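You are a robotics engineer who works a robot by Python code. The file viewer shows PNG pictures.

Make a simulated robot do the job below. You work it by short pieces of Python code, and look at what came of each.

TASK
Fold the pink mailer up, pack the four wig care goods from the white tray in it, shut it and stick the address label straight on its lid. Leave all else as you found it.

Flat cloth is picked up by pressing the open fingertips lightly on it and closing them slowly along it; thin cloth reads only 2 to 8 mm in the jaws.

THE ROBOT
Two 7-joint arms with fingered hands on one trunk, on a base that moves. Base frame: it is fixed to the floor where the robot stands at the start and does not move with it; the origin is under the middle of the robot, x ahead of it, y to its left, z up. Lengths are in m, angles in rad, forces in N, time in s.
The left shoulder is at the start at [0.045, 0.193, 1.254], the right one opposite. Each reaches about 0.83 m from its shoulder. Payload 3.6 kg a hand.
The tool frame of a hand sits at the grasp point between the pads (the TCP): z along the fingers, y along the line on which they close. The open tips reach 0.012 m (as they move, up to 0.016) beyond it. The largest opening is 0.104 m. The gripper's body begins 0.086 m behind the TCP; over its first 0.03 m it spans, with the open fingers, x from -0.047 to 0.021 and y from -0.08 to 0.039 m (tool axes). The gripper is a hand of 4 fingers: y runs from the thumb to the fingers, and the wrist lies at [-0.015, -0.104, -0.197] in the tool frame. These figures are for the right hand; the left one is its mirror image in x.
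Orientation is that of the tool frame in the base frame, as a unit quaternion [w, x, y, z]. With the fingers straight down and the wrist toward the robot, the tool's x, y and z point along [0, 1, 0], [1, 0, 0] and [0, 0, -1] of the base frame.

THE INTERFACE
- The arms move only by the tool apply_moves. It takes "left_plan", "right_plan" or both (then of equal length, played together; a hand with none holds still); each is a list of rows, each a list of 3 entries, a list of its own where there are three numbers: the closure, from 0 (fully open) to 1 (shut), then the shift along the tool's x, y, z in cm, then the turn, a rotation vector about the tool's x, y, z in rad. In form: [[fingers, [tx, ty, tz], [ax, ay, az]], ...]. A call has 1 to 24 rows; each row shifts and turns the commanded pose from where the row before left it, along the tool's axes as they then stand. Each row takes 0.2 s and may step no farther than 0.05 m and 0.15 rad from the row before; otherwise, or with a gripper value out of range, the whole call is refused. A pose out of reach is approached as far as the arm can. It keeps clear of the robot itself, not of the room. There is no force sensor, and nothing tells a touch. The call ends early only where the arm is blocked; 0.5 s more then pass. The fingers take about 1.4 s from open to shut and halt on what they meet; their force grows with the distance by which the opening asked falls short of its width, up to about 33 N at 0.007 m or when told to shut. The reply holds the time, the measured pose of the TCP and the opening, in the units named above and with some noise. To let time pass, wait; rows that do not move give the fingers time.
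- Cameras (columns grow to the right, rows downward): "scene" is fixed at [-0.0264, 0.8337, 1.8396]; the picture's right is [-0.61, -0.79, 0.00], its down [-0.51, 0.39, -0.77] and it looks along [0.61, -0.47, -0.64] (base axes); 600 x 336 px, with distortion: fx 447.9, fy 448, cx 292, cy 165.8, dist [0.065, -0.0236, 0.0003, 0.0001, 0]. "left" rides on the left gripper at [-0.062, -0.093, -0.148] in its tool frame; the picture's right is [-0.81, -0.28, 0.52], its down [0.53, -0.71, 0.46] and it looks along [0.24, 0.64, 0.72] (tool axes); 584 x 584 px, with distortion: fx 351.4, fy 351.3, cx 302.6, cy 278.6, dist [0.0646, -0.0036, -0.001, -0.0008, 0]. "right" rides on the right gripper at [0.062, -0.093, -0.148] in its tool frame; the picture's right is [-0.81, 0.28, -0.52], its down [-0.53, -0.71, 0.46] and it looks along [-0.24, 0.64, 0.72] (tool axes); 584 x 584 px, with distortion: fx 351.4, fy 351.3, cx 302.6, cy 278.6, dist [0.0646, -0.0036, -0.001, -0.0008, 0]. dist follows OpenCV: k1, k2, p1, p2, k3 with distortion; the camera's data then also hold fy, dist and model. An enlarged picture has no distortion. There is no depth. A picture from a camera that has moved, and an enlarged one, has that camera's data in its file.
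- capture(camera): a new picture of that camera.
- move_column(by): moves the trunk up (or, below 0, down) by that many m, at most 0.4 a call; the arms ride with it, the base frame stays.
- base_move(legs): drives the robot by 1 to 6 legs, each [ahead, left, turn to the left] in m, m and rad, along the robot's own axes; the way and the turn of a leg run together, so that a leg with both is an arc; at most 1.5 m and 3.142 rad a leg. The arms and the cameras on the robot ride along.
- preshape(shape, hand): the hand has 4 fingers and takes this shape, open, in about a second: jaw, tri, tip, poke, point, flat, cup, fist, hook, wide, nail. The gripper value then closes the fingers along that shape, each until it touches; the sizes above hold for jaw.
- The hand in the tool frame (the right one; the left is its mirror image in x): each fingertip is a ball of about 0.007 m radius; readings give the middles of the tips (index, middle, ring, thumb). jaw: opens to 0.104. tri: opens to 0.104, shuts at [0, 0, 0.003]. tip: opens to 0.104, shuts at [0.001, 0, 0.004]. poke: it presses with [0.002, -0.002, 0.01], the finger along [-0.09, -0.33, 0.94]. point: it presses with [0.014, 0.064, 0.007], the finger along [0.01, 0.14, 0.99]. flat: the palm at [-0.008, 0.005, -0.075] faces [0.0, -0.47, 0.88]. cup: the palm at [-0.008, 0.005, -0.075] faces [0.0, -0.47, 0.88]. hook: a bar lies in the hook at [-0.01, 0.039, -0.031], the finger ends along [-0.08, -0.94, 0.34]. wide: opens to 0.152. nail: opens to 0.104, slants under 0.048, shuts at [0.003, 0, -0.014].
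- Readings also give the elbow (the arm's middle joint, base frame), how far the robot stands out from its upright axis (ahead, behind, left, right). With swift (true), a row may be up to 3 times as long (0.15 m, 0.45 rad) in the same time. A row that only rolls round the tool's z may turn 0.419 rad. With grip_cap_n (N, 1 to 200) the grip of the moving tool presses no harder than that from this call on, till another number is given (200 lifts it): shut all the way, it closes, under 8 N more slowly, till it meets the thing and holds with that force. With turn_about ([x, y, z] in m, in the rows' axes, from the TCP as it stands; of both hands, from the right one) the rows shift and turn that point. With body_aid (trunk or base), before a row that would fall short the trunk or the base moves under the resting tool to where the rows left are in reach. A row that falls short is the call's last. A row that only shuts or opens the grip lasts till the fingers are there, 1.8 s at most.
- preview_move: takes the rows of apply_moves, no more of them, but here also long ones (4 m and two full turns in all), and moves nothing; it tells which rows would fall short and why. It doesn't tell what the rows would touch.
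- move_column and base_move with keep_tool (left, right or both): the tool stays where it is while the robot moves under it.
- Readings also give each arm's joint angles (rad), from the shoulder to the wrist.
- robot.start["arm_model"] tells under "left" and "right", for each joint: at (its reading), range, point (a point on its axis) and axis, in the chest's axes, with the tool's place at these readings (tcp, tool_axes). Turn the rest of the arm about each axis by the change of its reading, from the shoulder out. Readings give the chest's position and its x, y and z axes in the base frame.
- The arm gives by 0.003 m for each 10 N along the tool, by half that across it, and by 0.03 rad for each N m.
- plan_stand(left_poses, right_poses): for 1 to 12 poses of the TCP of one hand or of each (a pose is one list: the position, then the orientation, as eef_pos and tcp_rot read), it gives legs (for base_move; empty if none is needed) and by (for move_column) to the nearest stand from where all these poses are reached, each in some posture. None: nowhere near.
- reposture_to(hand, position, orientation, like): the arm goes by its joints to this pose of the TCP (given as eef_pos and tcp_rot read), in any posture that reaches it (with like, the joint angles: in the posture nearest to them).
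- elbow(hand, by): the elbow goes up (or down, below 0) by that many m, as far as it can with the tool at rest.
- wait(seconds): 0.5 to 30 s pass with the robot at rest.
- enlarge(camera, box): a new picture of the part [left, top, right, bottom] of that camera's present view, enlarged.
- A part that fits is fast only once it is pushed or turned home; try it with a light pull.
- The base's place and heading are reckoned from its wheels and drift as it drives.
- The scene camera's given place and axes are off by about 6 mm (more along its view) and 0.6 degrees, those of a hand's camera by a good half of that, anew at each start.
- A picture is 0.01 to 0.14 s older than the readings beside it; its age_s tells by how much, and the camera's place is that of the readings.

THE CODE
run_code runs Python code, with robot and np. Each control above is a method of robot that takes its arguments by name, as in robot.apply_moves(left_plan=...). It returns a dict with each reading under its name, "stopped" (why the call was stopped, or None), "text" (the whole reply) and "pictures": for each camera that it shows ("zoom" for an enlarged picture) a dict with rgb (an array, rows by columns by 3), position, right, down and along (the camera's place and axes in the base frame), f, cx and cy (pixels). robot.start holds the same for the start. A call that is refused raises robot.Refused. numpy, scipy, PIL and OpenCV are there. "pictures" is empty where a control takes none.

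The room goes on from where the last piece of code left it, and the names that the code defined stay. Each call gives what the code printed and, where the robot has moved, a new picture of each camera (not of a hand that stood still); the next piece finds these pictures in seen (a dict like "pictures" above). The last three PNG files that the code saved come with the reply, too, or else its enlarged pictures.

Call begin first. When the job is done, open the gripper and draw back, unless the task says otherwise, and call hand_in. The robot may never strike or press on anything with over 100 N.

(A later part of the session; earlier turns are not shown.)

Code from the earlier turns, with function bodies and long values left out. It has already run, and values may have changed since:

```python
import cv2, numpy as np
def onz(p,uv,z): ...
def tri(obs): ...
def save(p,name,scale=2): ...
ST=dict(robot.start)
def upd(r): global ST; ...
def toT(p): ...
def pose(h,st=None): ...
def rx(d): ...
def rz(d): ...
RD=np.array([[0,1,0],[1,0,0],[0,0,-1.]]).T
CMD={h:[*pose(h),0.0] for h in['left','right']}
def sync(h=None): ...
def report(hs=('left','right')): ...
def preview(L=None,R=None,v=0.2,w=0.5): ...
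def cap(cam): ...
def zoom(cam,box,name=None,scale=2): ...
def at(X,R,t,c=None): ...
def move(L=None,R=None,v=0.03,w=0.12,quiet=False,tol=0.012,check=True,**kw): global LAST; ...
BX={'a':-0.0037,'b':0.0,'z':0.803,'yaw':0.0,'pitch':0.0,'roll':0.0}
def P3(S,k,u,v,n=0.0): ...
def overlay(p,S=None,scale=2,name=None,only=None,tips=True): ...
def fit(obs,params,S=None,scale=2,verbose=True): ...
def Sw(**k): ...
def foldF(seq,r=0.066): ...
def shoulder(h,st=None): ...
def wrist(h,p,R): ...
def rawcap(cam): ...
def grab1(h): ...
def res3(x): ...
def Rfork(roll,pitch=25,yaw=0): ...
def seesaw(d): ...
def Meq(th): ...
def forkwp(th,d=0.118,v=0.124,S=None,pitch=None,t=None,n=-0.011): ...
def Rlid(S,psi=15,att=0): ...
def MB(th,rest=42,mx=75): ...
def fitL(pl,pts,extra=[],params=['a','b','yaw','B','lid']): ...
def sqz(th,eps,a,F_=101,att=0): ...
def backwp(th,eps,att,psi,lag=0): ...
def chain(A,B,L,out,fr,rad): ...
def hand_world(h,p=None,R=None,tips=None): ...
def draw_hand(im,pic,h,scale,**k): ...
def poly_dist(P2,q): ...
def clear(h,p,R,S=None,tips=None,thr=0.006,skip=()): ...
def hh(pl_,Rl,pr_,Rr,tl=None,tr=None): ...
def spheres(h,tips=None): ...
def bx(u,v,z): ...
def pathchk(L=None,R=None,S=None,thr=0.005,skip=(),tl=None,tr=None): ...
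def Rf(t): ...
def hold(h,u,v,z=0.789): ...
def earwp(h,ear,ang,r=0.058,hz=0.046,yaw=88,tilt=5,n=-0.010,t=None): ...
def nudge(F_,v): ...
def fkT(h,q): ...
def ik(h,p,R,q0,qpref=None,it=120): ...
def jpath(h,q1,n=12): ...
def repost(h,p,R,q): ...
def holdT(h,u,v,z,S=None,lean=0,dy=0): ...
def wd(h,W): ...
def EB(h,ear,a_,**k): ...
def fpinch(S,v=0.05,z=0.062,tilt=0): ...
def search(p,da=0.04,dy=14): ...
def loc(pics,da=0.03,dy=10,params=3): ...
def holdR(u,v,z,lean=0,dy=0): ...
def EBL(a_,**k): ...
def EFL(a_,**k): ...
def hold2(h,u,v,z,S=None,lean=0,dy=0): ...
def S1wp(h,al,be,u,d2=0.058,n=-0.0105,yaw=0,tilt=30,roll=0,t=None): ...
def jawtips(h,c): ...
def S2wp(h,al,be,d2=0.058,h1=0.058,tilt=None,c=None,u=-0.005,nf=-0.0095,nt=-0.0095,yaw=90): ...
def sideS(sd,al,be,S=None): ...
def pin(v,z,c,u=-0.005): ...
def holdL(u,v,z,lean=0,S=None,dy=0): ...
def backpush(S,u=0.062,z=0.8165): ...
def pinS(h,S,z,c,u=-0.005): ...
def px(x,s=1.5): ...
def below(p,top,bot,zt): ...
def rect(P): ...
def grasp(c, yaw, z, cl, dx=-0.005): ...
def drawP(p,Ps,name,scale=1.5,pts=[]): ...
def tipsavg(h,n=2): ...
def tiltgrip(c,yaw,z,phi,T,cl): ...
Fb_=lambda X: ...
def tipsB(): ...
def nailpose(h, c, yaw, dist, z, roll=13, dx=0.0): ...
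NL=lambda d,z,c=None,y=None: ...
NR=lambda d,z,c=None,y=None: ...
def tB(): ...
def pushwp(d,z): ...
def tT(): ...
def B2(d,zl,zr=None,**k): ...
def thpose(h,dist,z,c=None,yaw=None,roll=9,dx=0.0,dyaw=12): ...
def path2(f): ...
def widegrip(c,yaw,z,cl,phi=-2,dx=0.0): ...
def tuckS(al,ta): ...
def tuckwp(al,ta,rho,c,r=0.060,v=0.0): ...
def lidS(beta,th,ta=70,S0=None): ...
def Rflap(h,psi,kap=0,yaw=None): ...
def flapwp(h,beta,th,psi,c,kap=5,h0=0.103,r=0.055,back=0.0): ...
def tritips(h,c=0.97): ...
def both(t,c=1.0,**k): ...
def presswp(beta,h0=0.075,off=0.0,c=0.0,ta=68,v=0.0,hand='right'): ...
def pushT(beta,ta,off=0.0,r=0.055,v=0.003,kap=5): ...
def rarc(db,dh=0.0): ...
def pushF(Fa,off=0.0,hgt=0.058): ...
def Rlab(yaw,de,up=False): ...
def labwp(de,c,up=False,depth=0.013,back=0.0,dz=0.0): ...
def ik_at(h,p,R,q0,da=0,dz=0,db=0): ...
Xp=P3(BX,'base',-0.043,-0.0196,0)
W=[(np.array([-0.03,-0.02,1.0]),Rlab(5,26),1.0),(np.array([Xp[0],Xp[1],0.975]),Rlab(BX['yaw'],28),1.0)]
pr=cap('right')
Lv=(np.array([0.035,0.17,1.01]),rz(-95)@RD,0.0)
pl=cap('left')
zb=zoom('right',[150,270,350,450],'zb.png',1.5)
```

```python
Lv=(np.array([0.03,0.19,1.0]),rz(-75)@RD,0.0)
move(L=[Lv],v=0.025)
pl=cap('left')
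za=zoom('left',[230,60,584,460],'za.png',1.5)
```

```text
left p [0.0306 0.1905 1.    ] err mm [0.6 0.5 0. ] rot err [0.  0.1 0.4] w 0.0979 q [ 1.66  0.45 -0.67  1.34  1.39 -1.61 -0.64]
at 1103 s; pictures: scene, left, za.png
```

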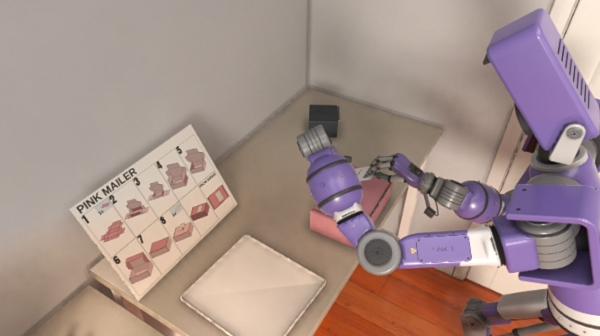

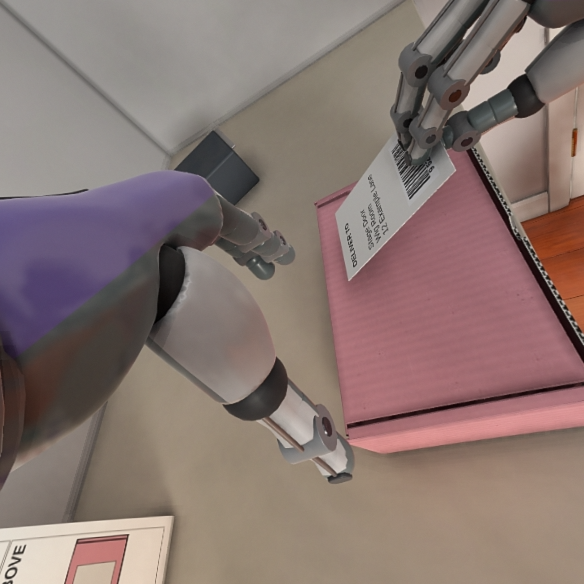

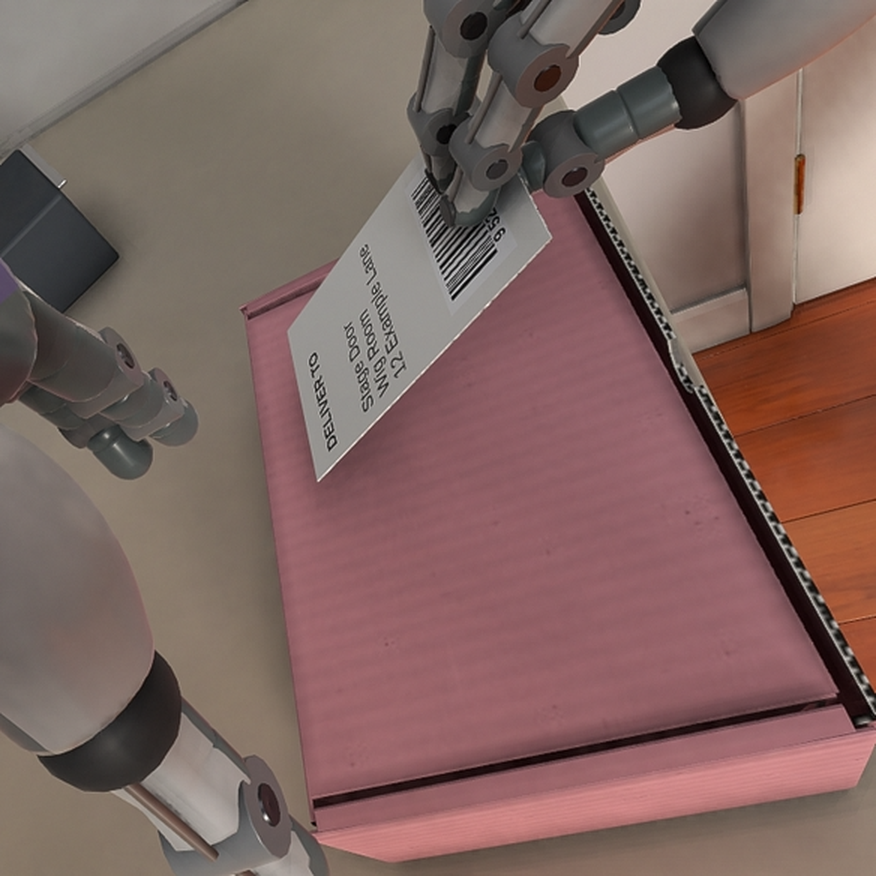

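```python
S=dict(BX)
fit([(za,'lid',(0.1585,0.114,-0.002),(315,799)),(za,'lid',(0.1585,-0.114,-0.002),(246,321)),(za,'lid',(0.3115,0.114,-0.002),(836,694)),(za,'base',(0.079,0.1255,-0.002),(388,862)),(za,'base',(-0.079,0.1255,-0.002),(854,787)),
 (za,'base',(0.078,0.1255,0.08),(312,833)),(za,'base',(0.078,-0.1255,0.08),(240,308))],['a','b','yaw','lid','B'],S,1.5)
zt=0.884
C3=[onz(za,px(q),z_) for q,z_ in (((315,799),zt),((246,321),zt),((836,694),zt-0.003))];print(np.round(C3,4))
print('rear edge',np.degrees(np.arctan2(*(C3[0]-C3[1])[[1,0]]))-90,np.linalg.norm(C3[0]-C3[1]),'left edge',np.degrees(np.arctan2(*(C3[0]-C3[2])[[1,0]])),np.linalg.norm(C3[0]-C3[2]))
Q={}
for k,a_,b_ in (('FL',(319,480),(101,530)),('FR',(288,331),(502,733)),('NL',(551,237),(407,192))):
    Q[k],e=tri([(za,px(a_)),(zb,px(b_))]);print(k,Q[k],e)
d1=Q['FL']-Q['NL'];d2=Q['FL']-Q['FR']
print('long',np.linalg.norm(d1),'yaw',np.degrees(np.arctan2(d1[1],d1[0])),'pitch',np.degrees(np.arcsin(-d1[2]/np.linalg.norm(d1))),'short',np.linalg.norm(d2),'yaw',np.degrees(np.arctan2(d2[1],d2[0]))-90,'roll',np.degrees(np.arcsin(d2[2]/np.linalg.norm(d2))))
Sx=dict(S)
```

```text
{'a': np.float64(-0.0148), 'b': np.float64(0.0943), 'yaw': np.float64(1.4507), 'lid': np.float64(91.0985), 'B': np.float64(92.2278)} res mm [1.2 0.3 0.2 3.6 3.  1.  1.2]
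[[ 0.057   0.2109  0.884 ]
 [ 0.0639 -0.0182  0.884 ]
 [-0.0943  0.2075  0.881 ]]
rear edge 1.7283344886492955 0.2292706648767068 left edge 1.2959565885534226 0.1512881969219718
FL [0.0251 0.1142 0.92  ] [0.0005, 0.0005]
FR [0.0288 0.0384 0.9198] [0.0004, 0.0004]
NL [-0.0686  0.1108  0.9821] [0.0004, 0.0004]
long 0.112527845271271 yaw 2.114433001542542 pitch 33.49210166755131 short 0.07594446984354035 yaw 2.747146277332277 roll 0.14236457469677333
at 1103 s; pictures: none, as the robot has not moved
```

```python
BX.update({k:Sx[k] for k in('a','b','yaw','lid','B')});BX['yaw']=1.5
pR,RRm=pose('right');G=pR+RRm@np.array([0,-0.001,0.0035]);E=(Q['FL']+Q['FR'])/2
ah=np.array([np.cos(np.radians(2.4)),np.sin(np.radians(2.4)),0]);bh=np.cross([0,0,1],ah)
print('G-E',(G-E)@ah,(G-E)@bh,(G-E)[2]);Dg=np.hypot((G-E)@ah,(G-E)[2]);lat=(G-E)@bh;t0=np.degrees(np.arcsin((G-E)[2]/Dg));print(Dg,t0)
lidc=(C3[0]+C3[1])/2;aT=np.array([np.cos(np.radians(1.5)),np.sin(np.radians(1.5)),0]);bT=np.cross([0,0,1],aT)
CT=lidc-aT*0.0762-bT*0.0196;ET=CT+aT*0.057;ET[2]=0.8845;print('target centre',CT,'far edge',ET)
errR=pR-CMD['right'][0]
def labpl(t,dz=0.0,de=30,c=1.0,dx=0.0,dy=0.0,dyaw=0.0):
    X=ET+(dx-Dg*np.cos(np.radians(t)))*aT+(lat+dy)*bT+np.array([0,0,Dg*np.sin(np.radians(t))+dz])
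    return at(X-errR*0.5,Rlab(BX['yaw']-0.6+dyaw,de),(0,-0.001,0.0035),c)
for t in (t0,25,18,13): w=labpl(t);print(t,np.round(w[0],4),clear('right',w[0],w[1],BX,np.array(ST['right_fingertips']),thr=0.02))
move(R=[labpl(t0,dz=0.004,de=28)],v=0.008,w=0.04)
za=zoom('left',[290,100,540,350],'za0.png',1.5)
move(R=[labpl(t0-3,dz=0.0,de=28),labpl(25,de=28.5),labpl(19,de=29)],v=0.004,w=0.04)
za=zoom('left',[290,100,540,350],'za.png',1.5)
zb=zoom('right',[150,250,350,450],'zb.png',1.5)
```

```text
G-E -0.08300555094266923 -0.0006544040649466073 0.05394136828565588
0.09899289216819973 33.01792781128164
target centre [-0.0152  0.0748  0.884 ] far edge [0.0417 0.0763 0.8845]
33.01792781128164 [-0.0444  0.0731  0.9404] []
25 [-0.0511  0.0729  0.9283] []
18 [-0.0555  0.0728  0.917 ] ['F/t_5 19']
13 [-0.0578  0.0727  0.9087] ['F/t_5 11', 'F/t_6 14', 'lid/t_6 14', 'lid/t_7 16', 'tuck/t_5 19', 'tuck/t_6 20']
right p [-0.0423  0.0728  0.9453] err mm [ 2.1 -0.3  1. ] rot err [-0.  -0.1  0.3] w 0.0002 q [ 0.53  0.22 -0.74  2.13 -1.18 -0.82  1.13]
right p [-0.0543  0.0735  0.9204] err mm [0.8 0.7 1.8] rot err [-0.1 -0.   0.2] w 0.0002 q [ 0.49  0.23 -0.76  2.1  -1.26 -0.82  1.22]
at 1110 s; pictures: scene, right, za0.png, za.png, zb.png
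```

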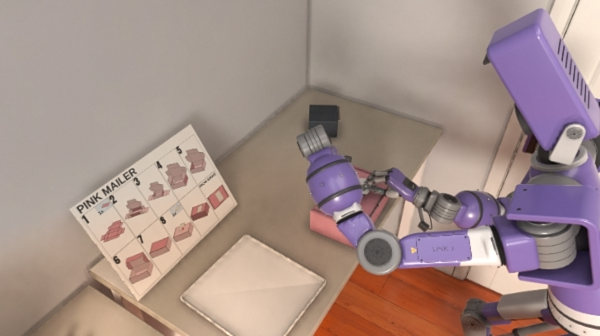

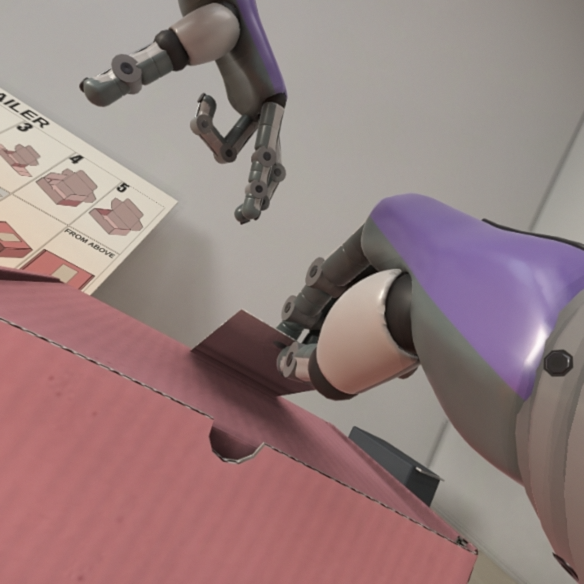

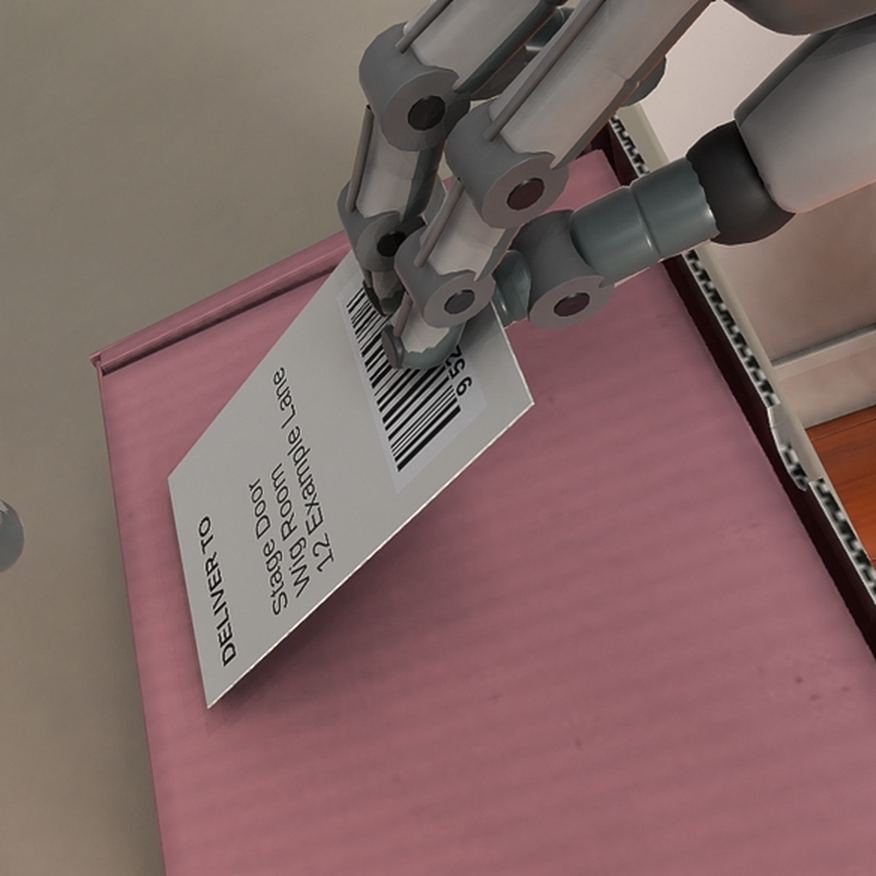

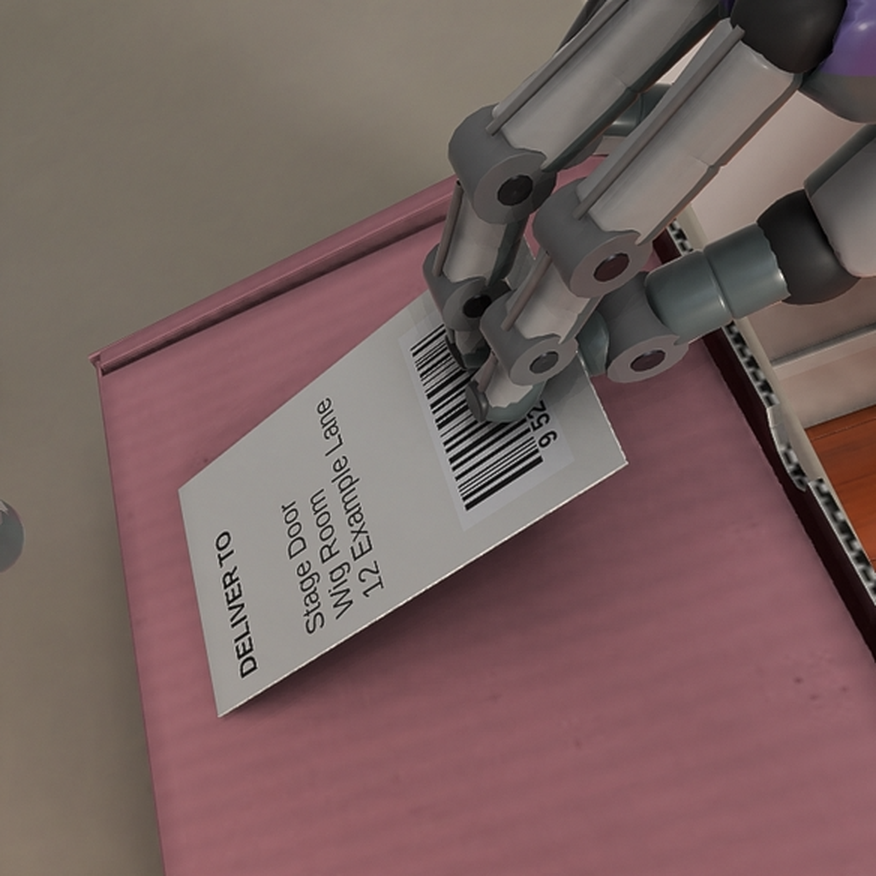

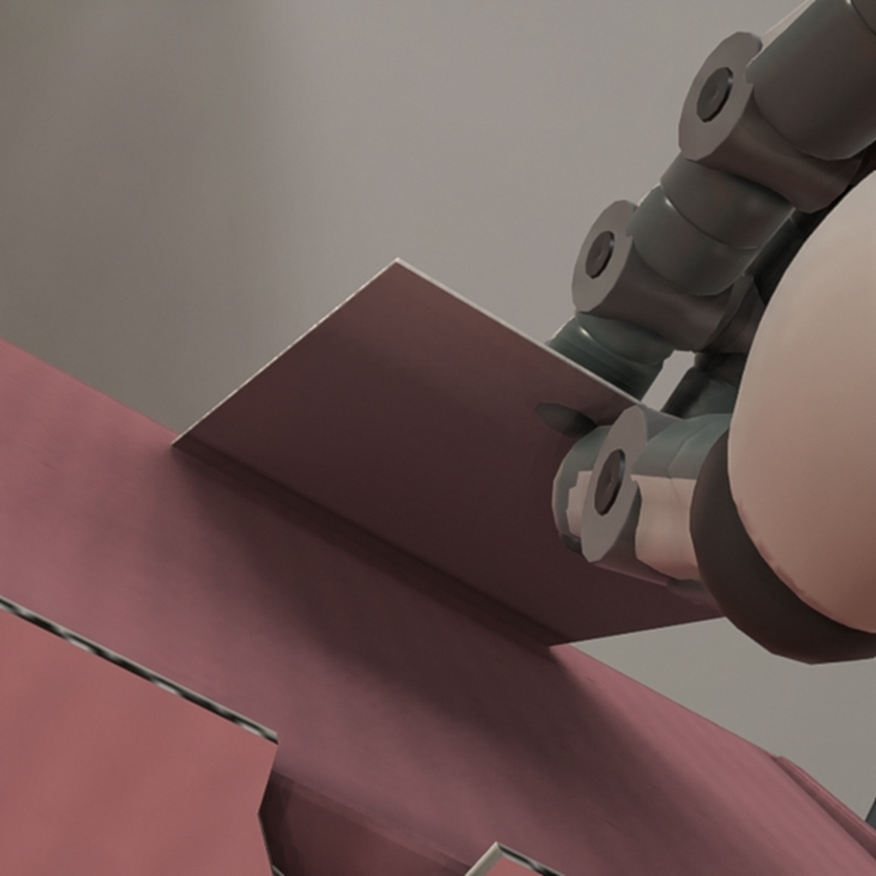

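```python
def tobox(X): d=np.array(X)-np.array([CT[0],CT[1],0]);return np.round([d@aT*1000,d@bT*1000,X[2]],4)
def meas(za,FL,FR,NL,zb=None,NLb=None):
    A_=onz(za,px(FL),0.8845);B_=onz(za,px(FR),0.8845);d=A_-B_
    print('FL',tobox(A_),'FR',tobox(B_),'far edge yaw',round(np.degrees(np.arctan2(d[1],d[0]))-90,2))
    if zb is not None:
        N_,e=tri([(za,px(NL)),(zb,px(NLb))]);d=A_-N_;print('NL',tobox(N_),e,'long yaw',round(np.degrees(np.arctan2(d[1],d[0])),2),'tilt',round(np.degrees(np.arcsin(-d[2]/np.linalg.norm(d))),1))
meas(za,(219,716),(178,491),(627,463),zb,(398,260))
move(R=[labpl(15,de=30),labpl(11.5,de=31)],v=0.004,w=0.04)
za=zoom('left',[290,100,540,350],'za.png',1.5)
zb=zoom('right',[150,250,350,450],'zb.png',1.5)
```

```text
FL [56.9098 37.9658  0.8845] FR [ 57.1168 -36.8023   0.8845] far edge yaw 1.66
NL [-48.8274  37.8228   0.9221] [0.0003, 0.0003] long yaw 1.58 tilt 19.6
right p [-0.058   0.0718  0.9079] err mm [ 0.3 -1.   1.7] rot err [0.1 0.1 0.2] w 0.0002 q [ 0.47  0.23 -0.76  2.09 -1.24 -0.82  1.21]
at 1114 s; pictures: scene, right, za.png, zb.png
```

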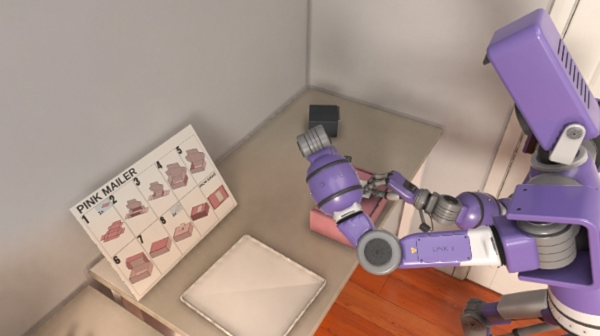

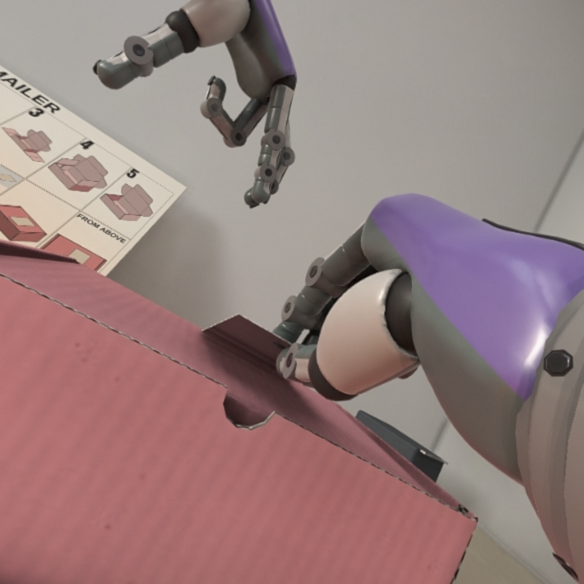

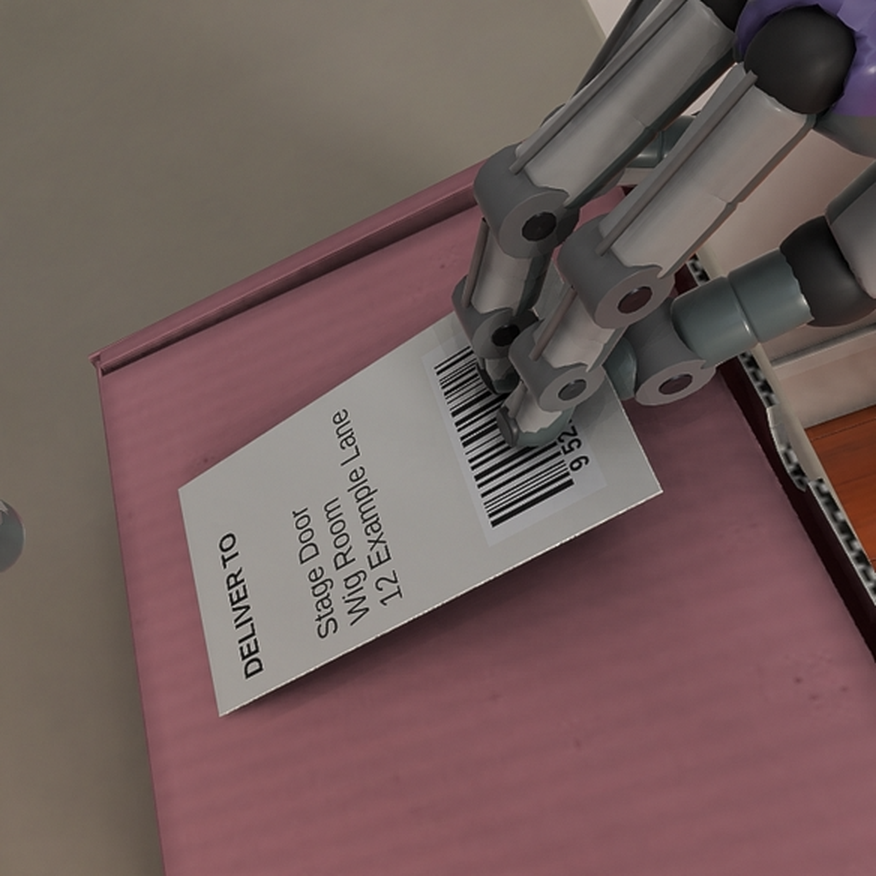

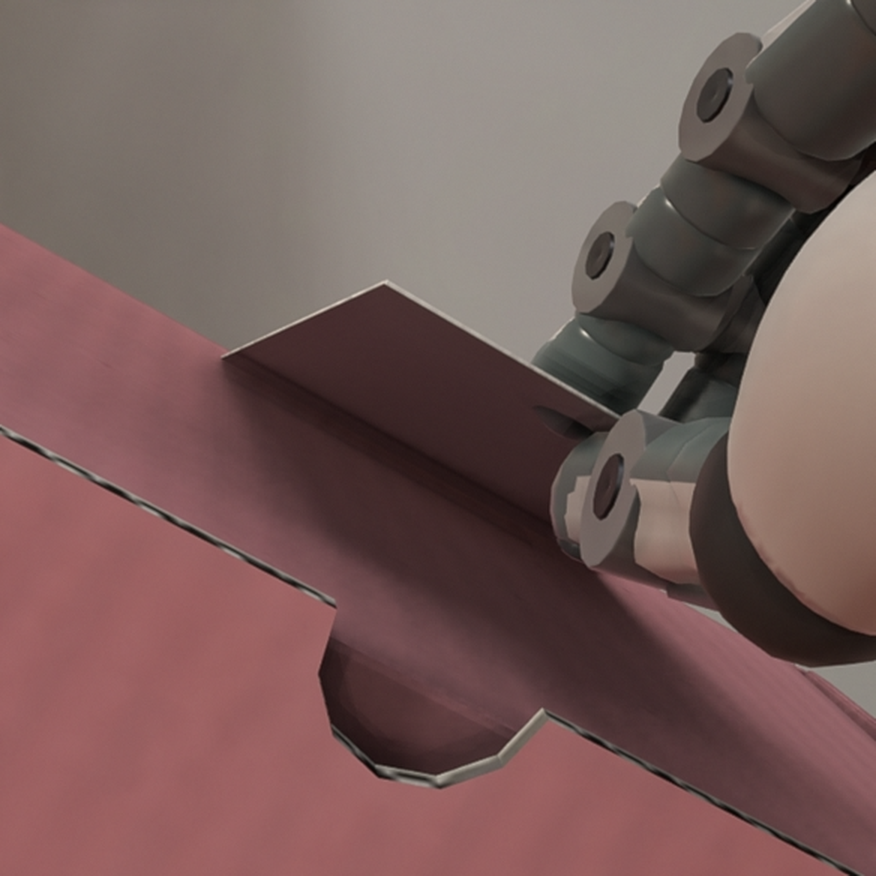

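```python
print(tri([(za,px((220,715))),(zb,px((221,358)))]))
meas(za,(220,715),(178,490),(662,491),zb,(386,282))
TLo=tipsavg('left');print(TLo)
RLv=rz(-84)@RD
def pinL(dist,z,v=0.0): return at(np.array([*(ET-aT*dist+bT*v)[:2],z]),RLv,TLo[0],0.0)
w=pinL(0.011,0.8945);print([tobox(w[0]+w[1]@t) for t in TLo]);wd('left',[pinL(0.011,0.93),w])
pathchk(L=[pinL(0.011,0.93),w],thr=0.01)
move(L=[pinL(0.011,0.93)],v=0.02,quiet=True)
move(L=[pinL(0.011,0.897)],v=0.008)
T=tipsavg('left');p,R=pose('left');print([tobox(p+R@t) for t in T])
pl=cap('left');save(pl,'l.png',1.5)
zb=zoom('right',[100,230,320,400],'zb.png',1.5)
```

```text
(array([0.0413, 0.113 , 0.8817]), [0.0006, 0.0006])
FL [56.6058 37.7876  0.8845] FR [ 57.0609 -37.1512   0.8845] far edge yaw 1.85
NL [-53.4415  36.983    0.9069] [0.0005, 0.0005] long yaw 1.92 tilt 11.5
[[-0.009   0.0593  0.0029]
 [ 0.0085  0.0587  0.0036]
 [ 0.0245 -0.0068 -0.0545]
 [ 0.0001 -0.0591  0.0015]]
[array([46.    ,  0.    ,  0.8945]), array([63.399 ,  1.9712,  0.8938]), array([74.2106, 68.5246,  0.9519]), array([ 45.7824, 118.749 ,   0.8959])]
left wrist/dist ['[0.04 0.24 1.13] 0.527', '[0.04 0.24 1.09] 0.531']
clear: {'l:B': (10.0, 'f1_7', '7/7'), 'l:lid': (2.0, 'f1_7', '7/7')} hands f0_5-f0_7 67
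left p [0.034  0.1364 0.9006] err mm [0.5 0.5 0.7] rot err [-0.1 -0.2  0.2] w 0.0979 q [ 1.55  0.32 -0.77  1.19  1.35 -1.46 -0.87]
[array([46.7792,  0.5269,  0.8976]), array([64.1742,  2.5519,  0.897 ]), array([74.5617, 69.2902,  0.955 ]), array([ 46.1775, 119.2778,   0.8987])]
at 1123 s; pictures: scene, left, l.png, zb.png
```

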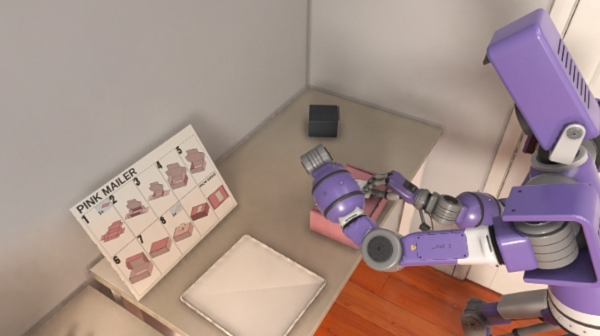

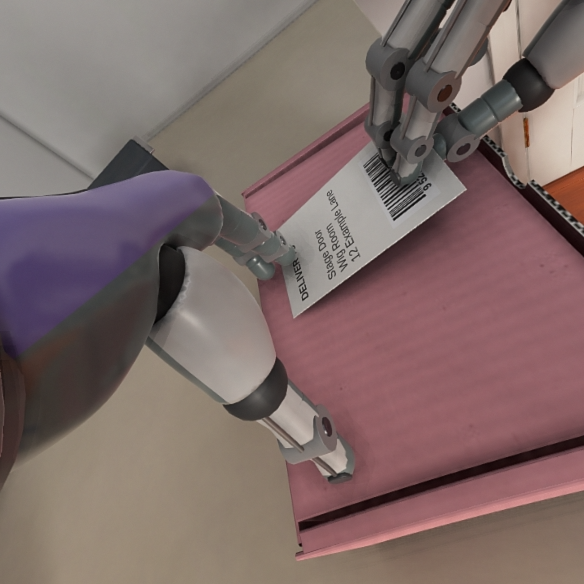

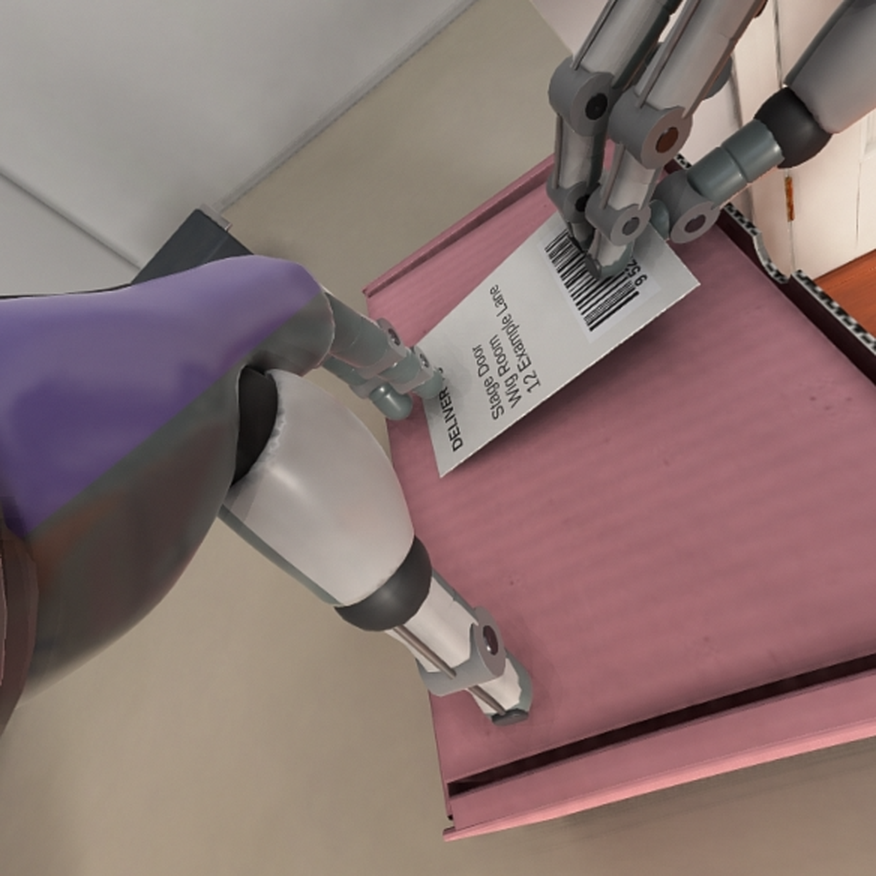

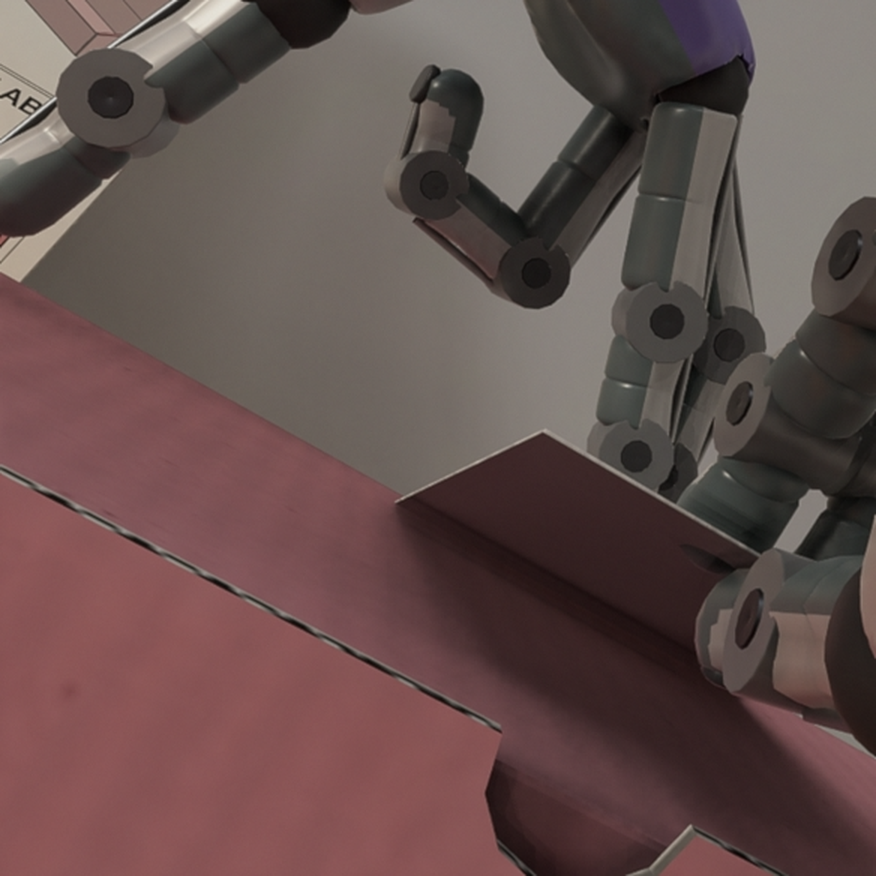

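```python
move(L=[pinL(0.011,0.889)],v=0.002)
T=tipsavg('left');p,R=pose('left');print([tobox(p+R@t) for t in T])
report(['right'])
za=zoom('left',[230,110,490,370],'za.png',1.5)
zb=zoom('right',[70,220,320,400],'zb.png',1.5)
```

```text
left p [0.034  0.1349 0.8953] err mm [ 0.5 -1.   3.4] rot err [-0.4 -0.3  0.1] w 0.0979 q [ 1.54  0.32 -0.77  1.18  1.35 -1.45 -0.88]
[array([46.2426, -1.0366,  0.8925]), array([64.3654,  0.7511,  0.8913]), array([73.9867, 68.0465,  0.9495]), array([ 45.8707, 117.7199,   0.8928])]
right p [-0.0582  0.0717  0.9079] err mm [ 0.2 -1.   1.7] rot err [0.  0.1 0.1] w 0.0002 q [ 0.47  0.23 -0.76  2.09 -1.24 -0.82  1.21]
at 1128 s; pictures: scene, left, za.png, zb.png
```

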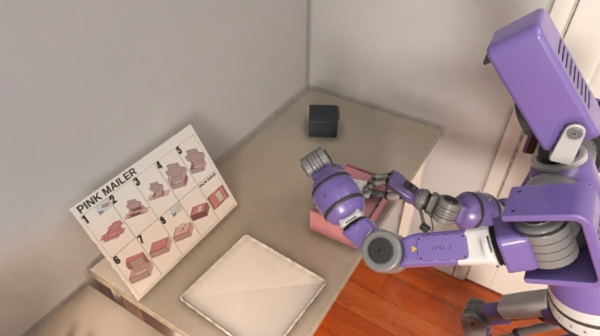

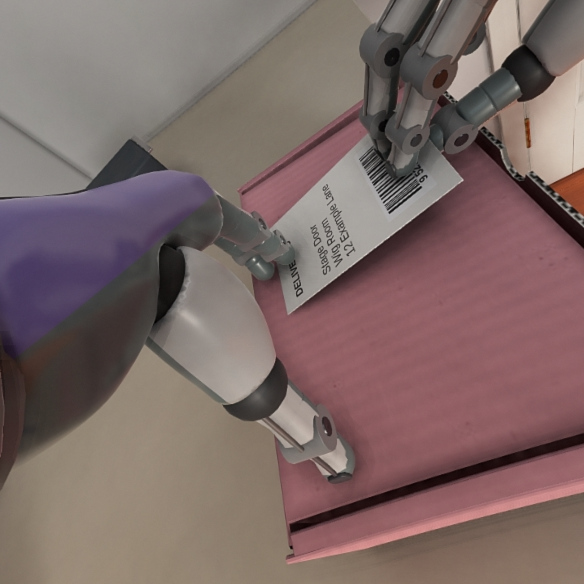

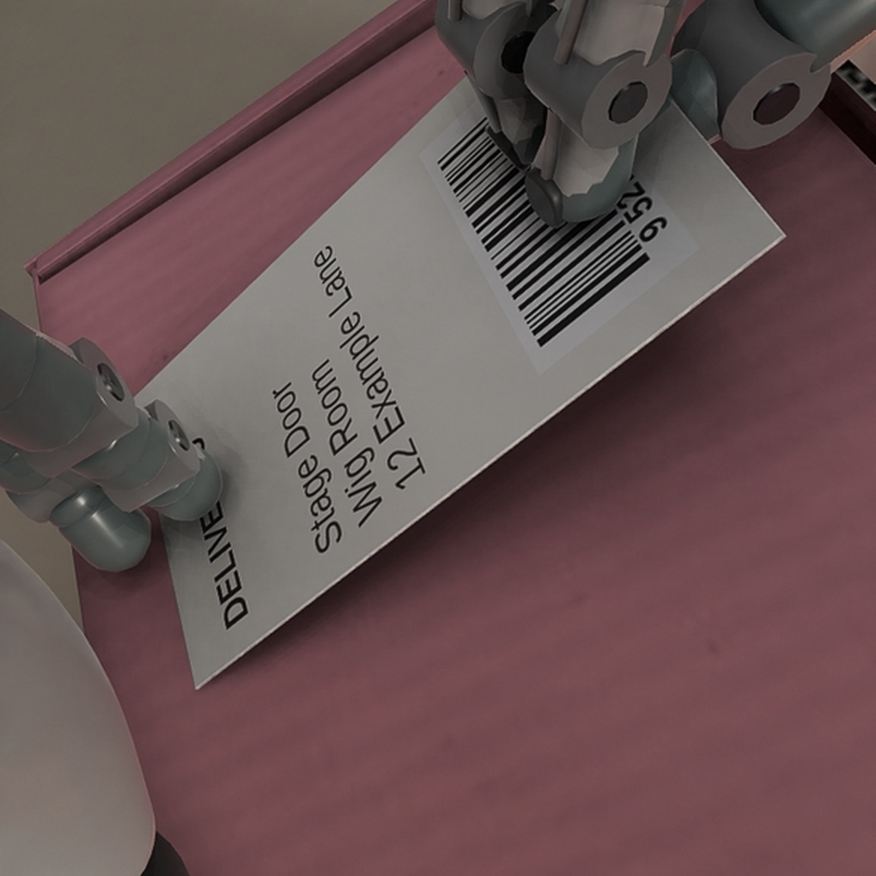

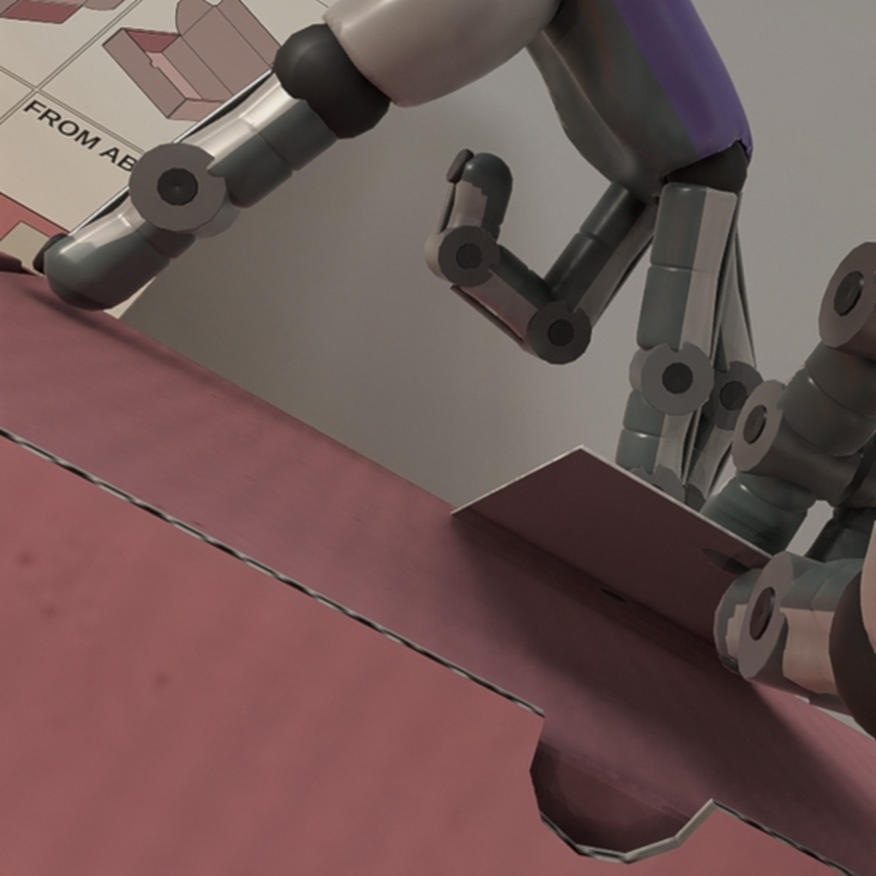

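```python
p0,R0_,_=CMD['right']
move(R=[(p0+np.array([0,0,0.001]),R0_,0.88)],v=0.002,grip_cap_n=12)
zb0=zoom('right',[130,250,350,420],'zb0.png',1.5)
move(R=[(p0+np.array([0,0,0.001])-aT*0.022,R0_,0.88)],v=0.002,quiet=True)
move(R=[(p0+np.array([0,0,0.008])-aT*0.05,R0_,0.88)],v=0.008)
report(['left'])
za=zoom('left',[230,110,490,370],'za.png',1.5)
zb=zoom('right',[130,250,350,420],'zb.png',1.5)
```

```text
right p [-0.0582  0.0716  0.9076] err mm [ 0.1 -1.1  0.4] rot err [0.  0.3 0.2] w 0.0027 q [ 0.47  0.23 -0.76  2.09 -1.23 -0.82  1.21]
right p [-0.1073  0.0719  0.9153] err mm [1.1 0.5 1.1] rot err [0.1 0.  0.3] w 0.0134 q [ 0.35  0.27 -0.81  2.22 -1.32 -0.86  1.19]
left p [0.034  0.1362 0.894 ] err mm [0.5 0.3 2.1] rot err [-0.5 -0.5  0.3] w 0.1041 q [ 1.54  0.32 -0.76  1.19  1.35 -1.45 -0.89]
at 1135 s; pictures: scene, right, left, zb0.png, za.png, zb.png
```

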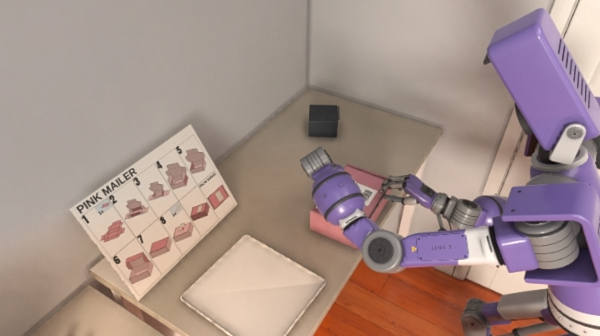

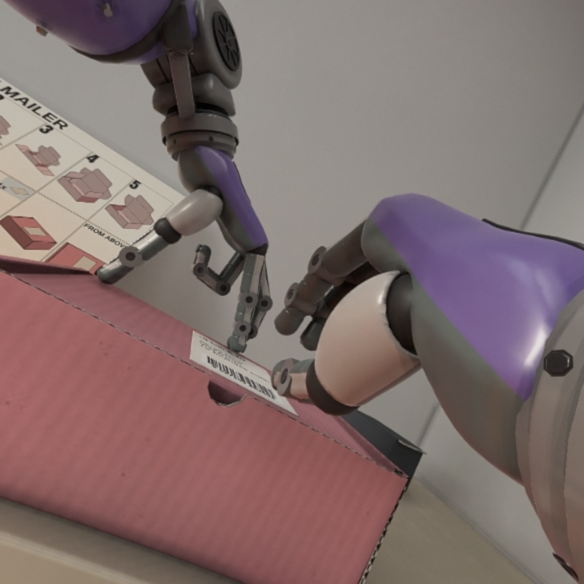

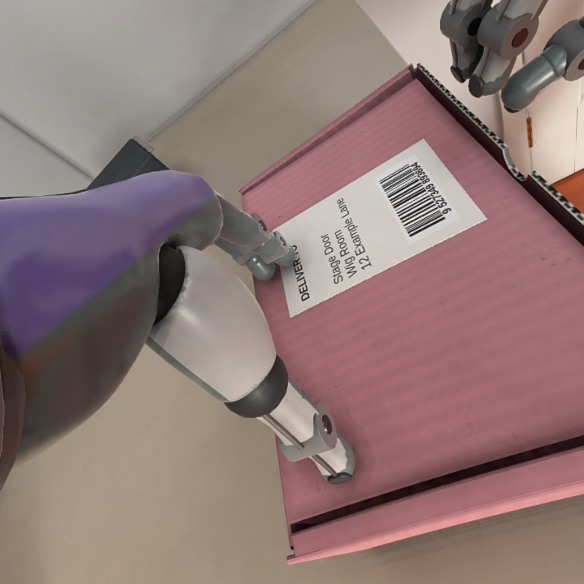

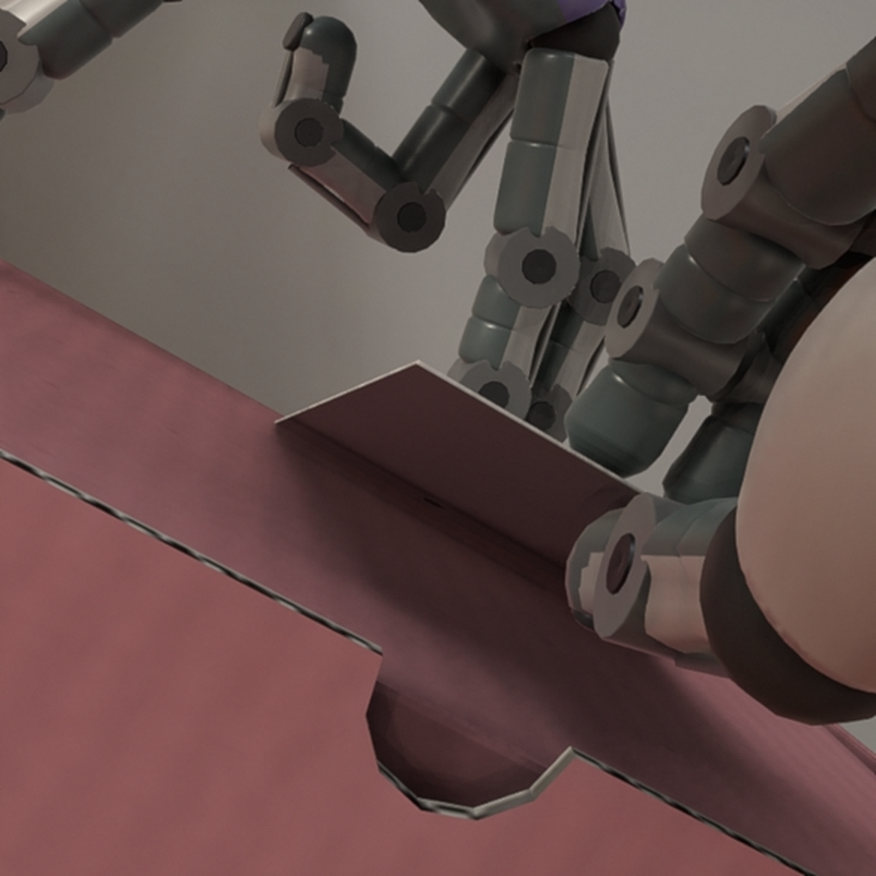

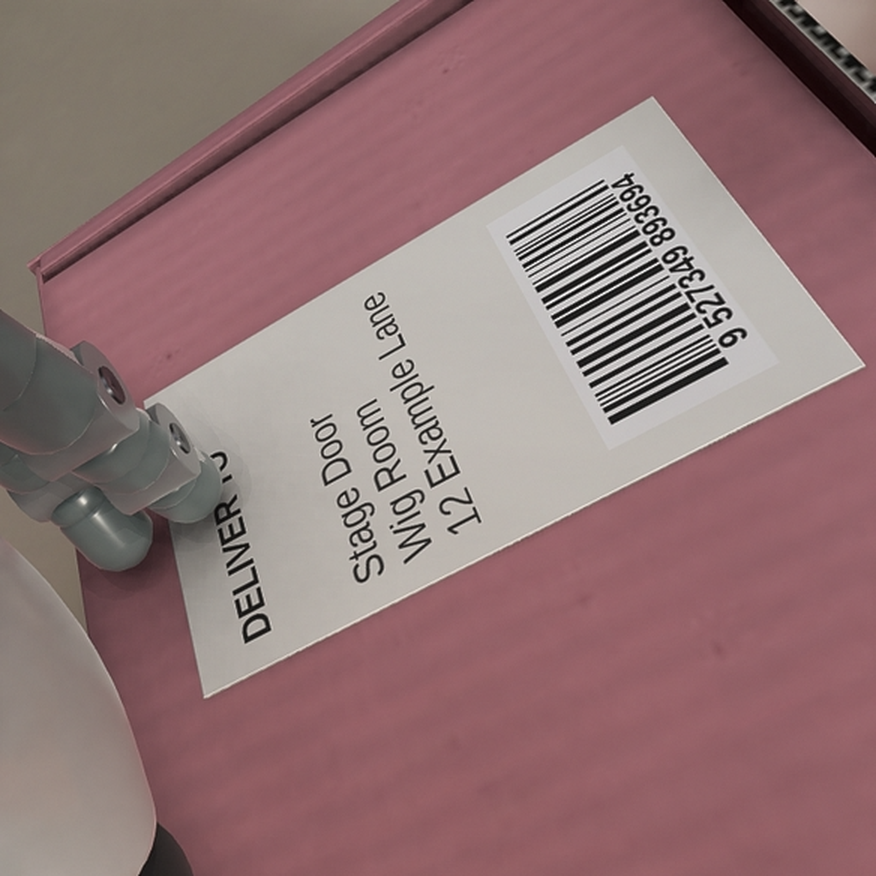

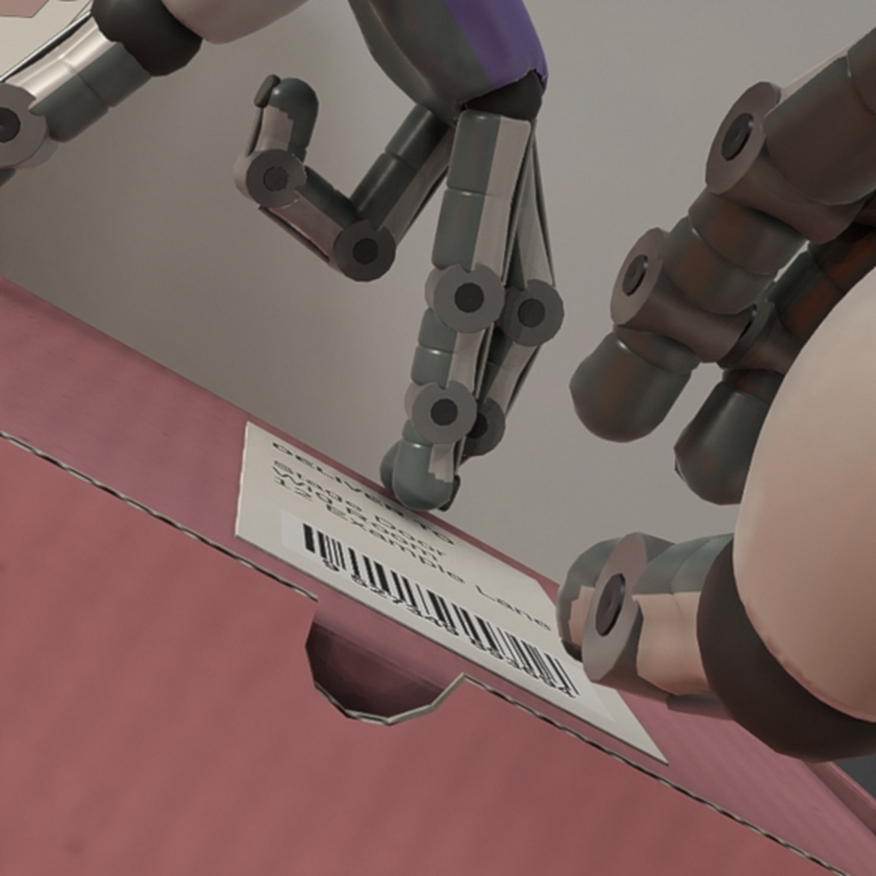

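```python
Q={}
for k,a_,b_ in (('FL',(204,697),(247,421)),('NL',(864,365),(235,535)),('NR',(653,97),(667,764))):
    Q[k],e=tri([(za,px(a_)),(zb,px(b_))]);print(k,tobox(Q[k]),e)
d=Q['FL']-Q['NL'];print('long yaw',np.degrees(np.arctan2(d[1],d[0])),'slope',np.degrees(np.arcsin(d[2]/np.linalg.norm(d))))
d=Q['NL']-Q['NR'];print('short yaw',np.degrees(np.arctan2(d[1],d[0]))-90)
pl=cap('left');save(pl,'l.png',1.5)
```

```text
FL [56.1582 40.1762  0.8836] [0.0004, 0.0004]
NL [-57.4069  41.7329   0.8802] [0.0005, 0.0005]
NR [-58.4401 -33.8588   0.8801] [0.0006, 0.0006]
long yaw 0.7146345921373443 slope 1.7605692740078451
short yaw 0.7169006992860005
at 1135 s; pictures: l.png
```

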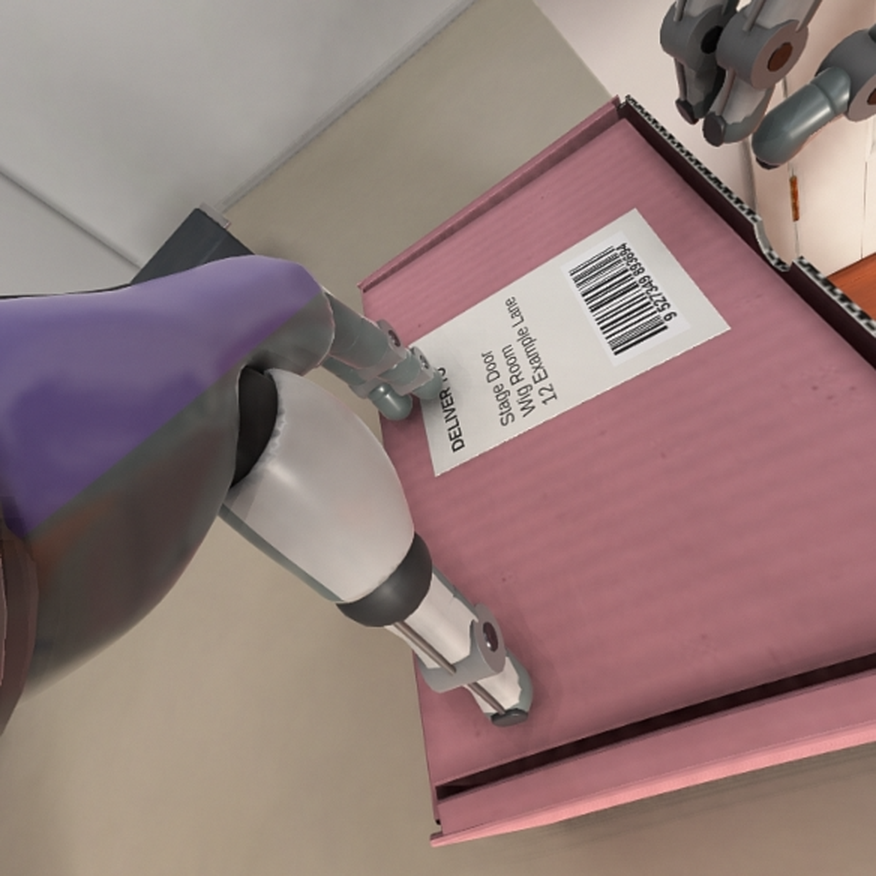

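```python
move(R=[(np.array([-0.13,-0.02,0.97]),Rlab(10,30),0.6)],v=0.02)
RLq=rz(-84)@RD@rx(-5)
mid=(TLo[0]+TLo[1])/2
def prs(u,v,dz): 
    X=CT+aT*u+bT*v;return at(np.array([X[0],X[1],0.882+0.031*u+0.0069+dz]),RLq,mid,0.0)
w=prs(0,0.003,0);print([tobox(w[0]+w[1]@t) for t in TLo])
```

```text
chunk 0 of 6 right hand would fall short: row 6 (row 6: joint 4 at its end (1 is at the shoulder); short by 0.019 m and 0.035 rad; the last pose is in reach with the trunk moved by 0.05 m; with body_aid the robot looks for a place from which the rows are in reach)
right fingertips at the last pose, as now bent (base frame): [[0.591, -0.052, 0.981], [0.6, -0.067, 0.981], [0.556, -0.113, 0.994], [0.583, -0.067, 0.958]]
Traceback (most recent call last):
  File "code255", line 1, in <module>
    move(R=[(np.array([-0.13,-0.02,0.97]),Rlab(10,30),0.6)],v=0.02)
    ~~~~^^^^^^^^^^^^^^^^^^^^^^^^^^^^^^^^^^^^^^^^^^^^^^^^^^^^^^^^^^^
  File "code18", line 15, in move
    print('chunk',s,'of',n,t);raise RuntimeError('preview short')
                              ^^^^^^^^^^^^^^^^^^^^^^^^^^^^^^^^^^^
RuntimeError: preview short
at 1135 s; pictures: scene
```

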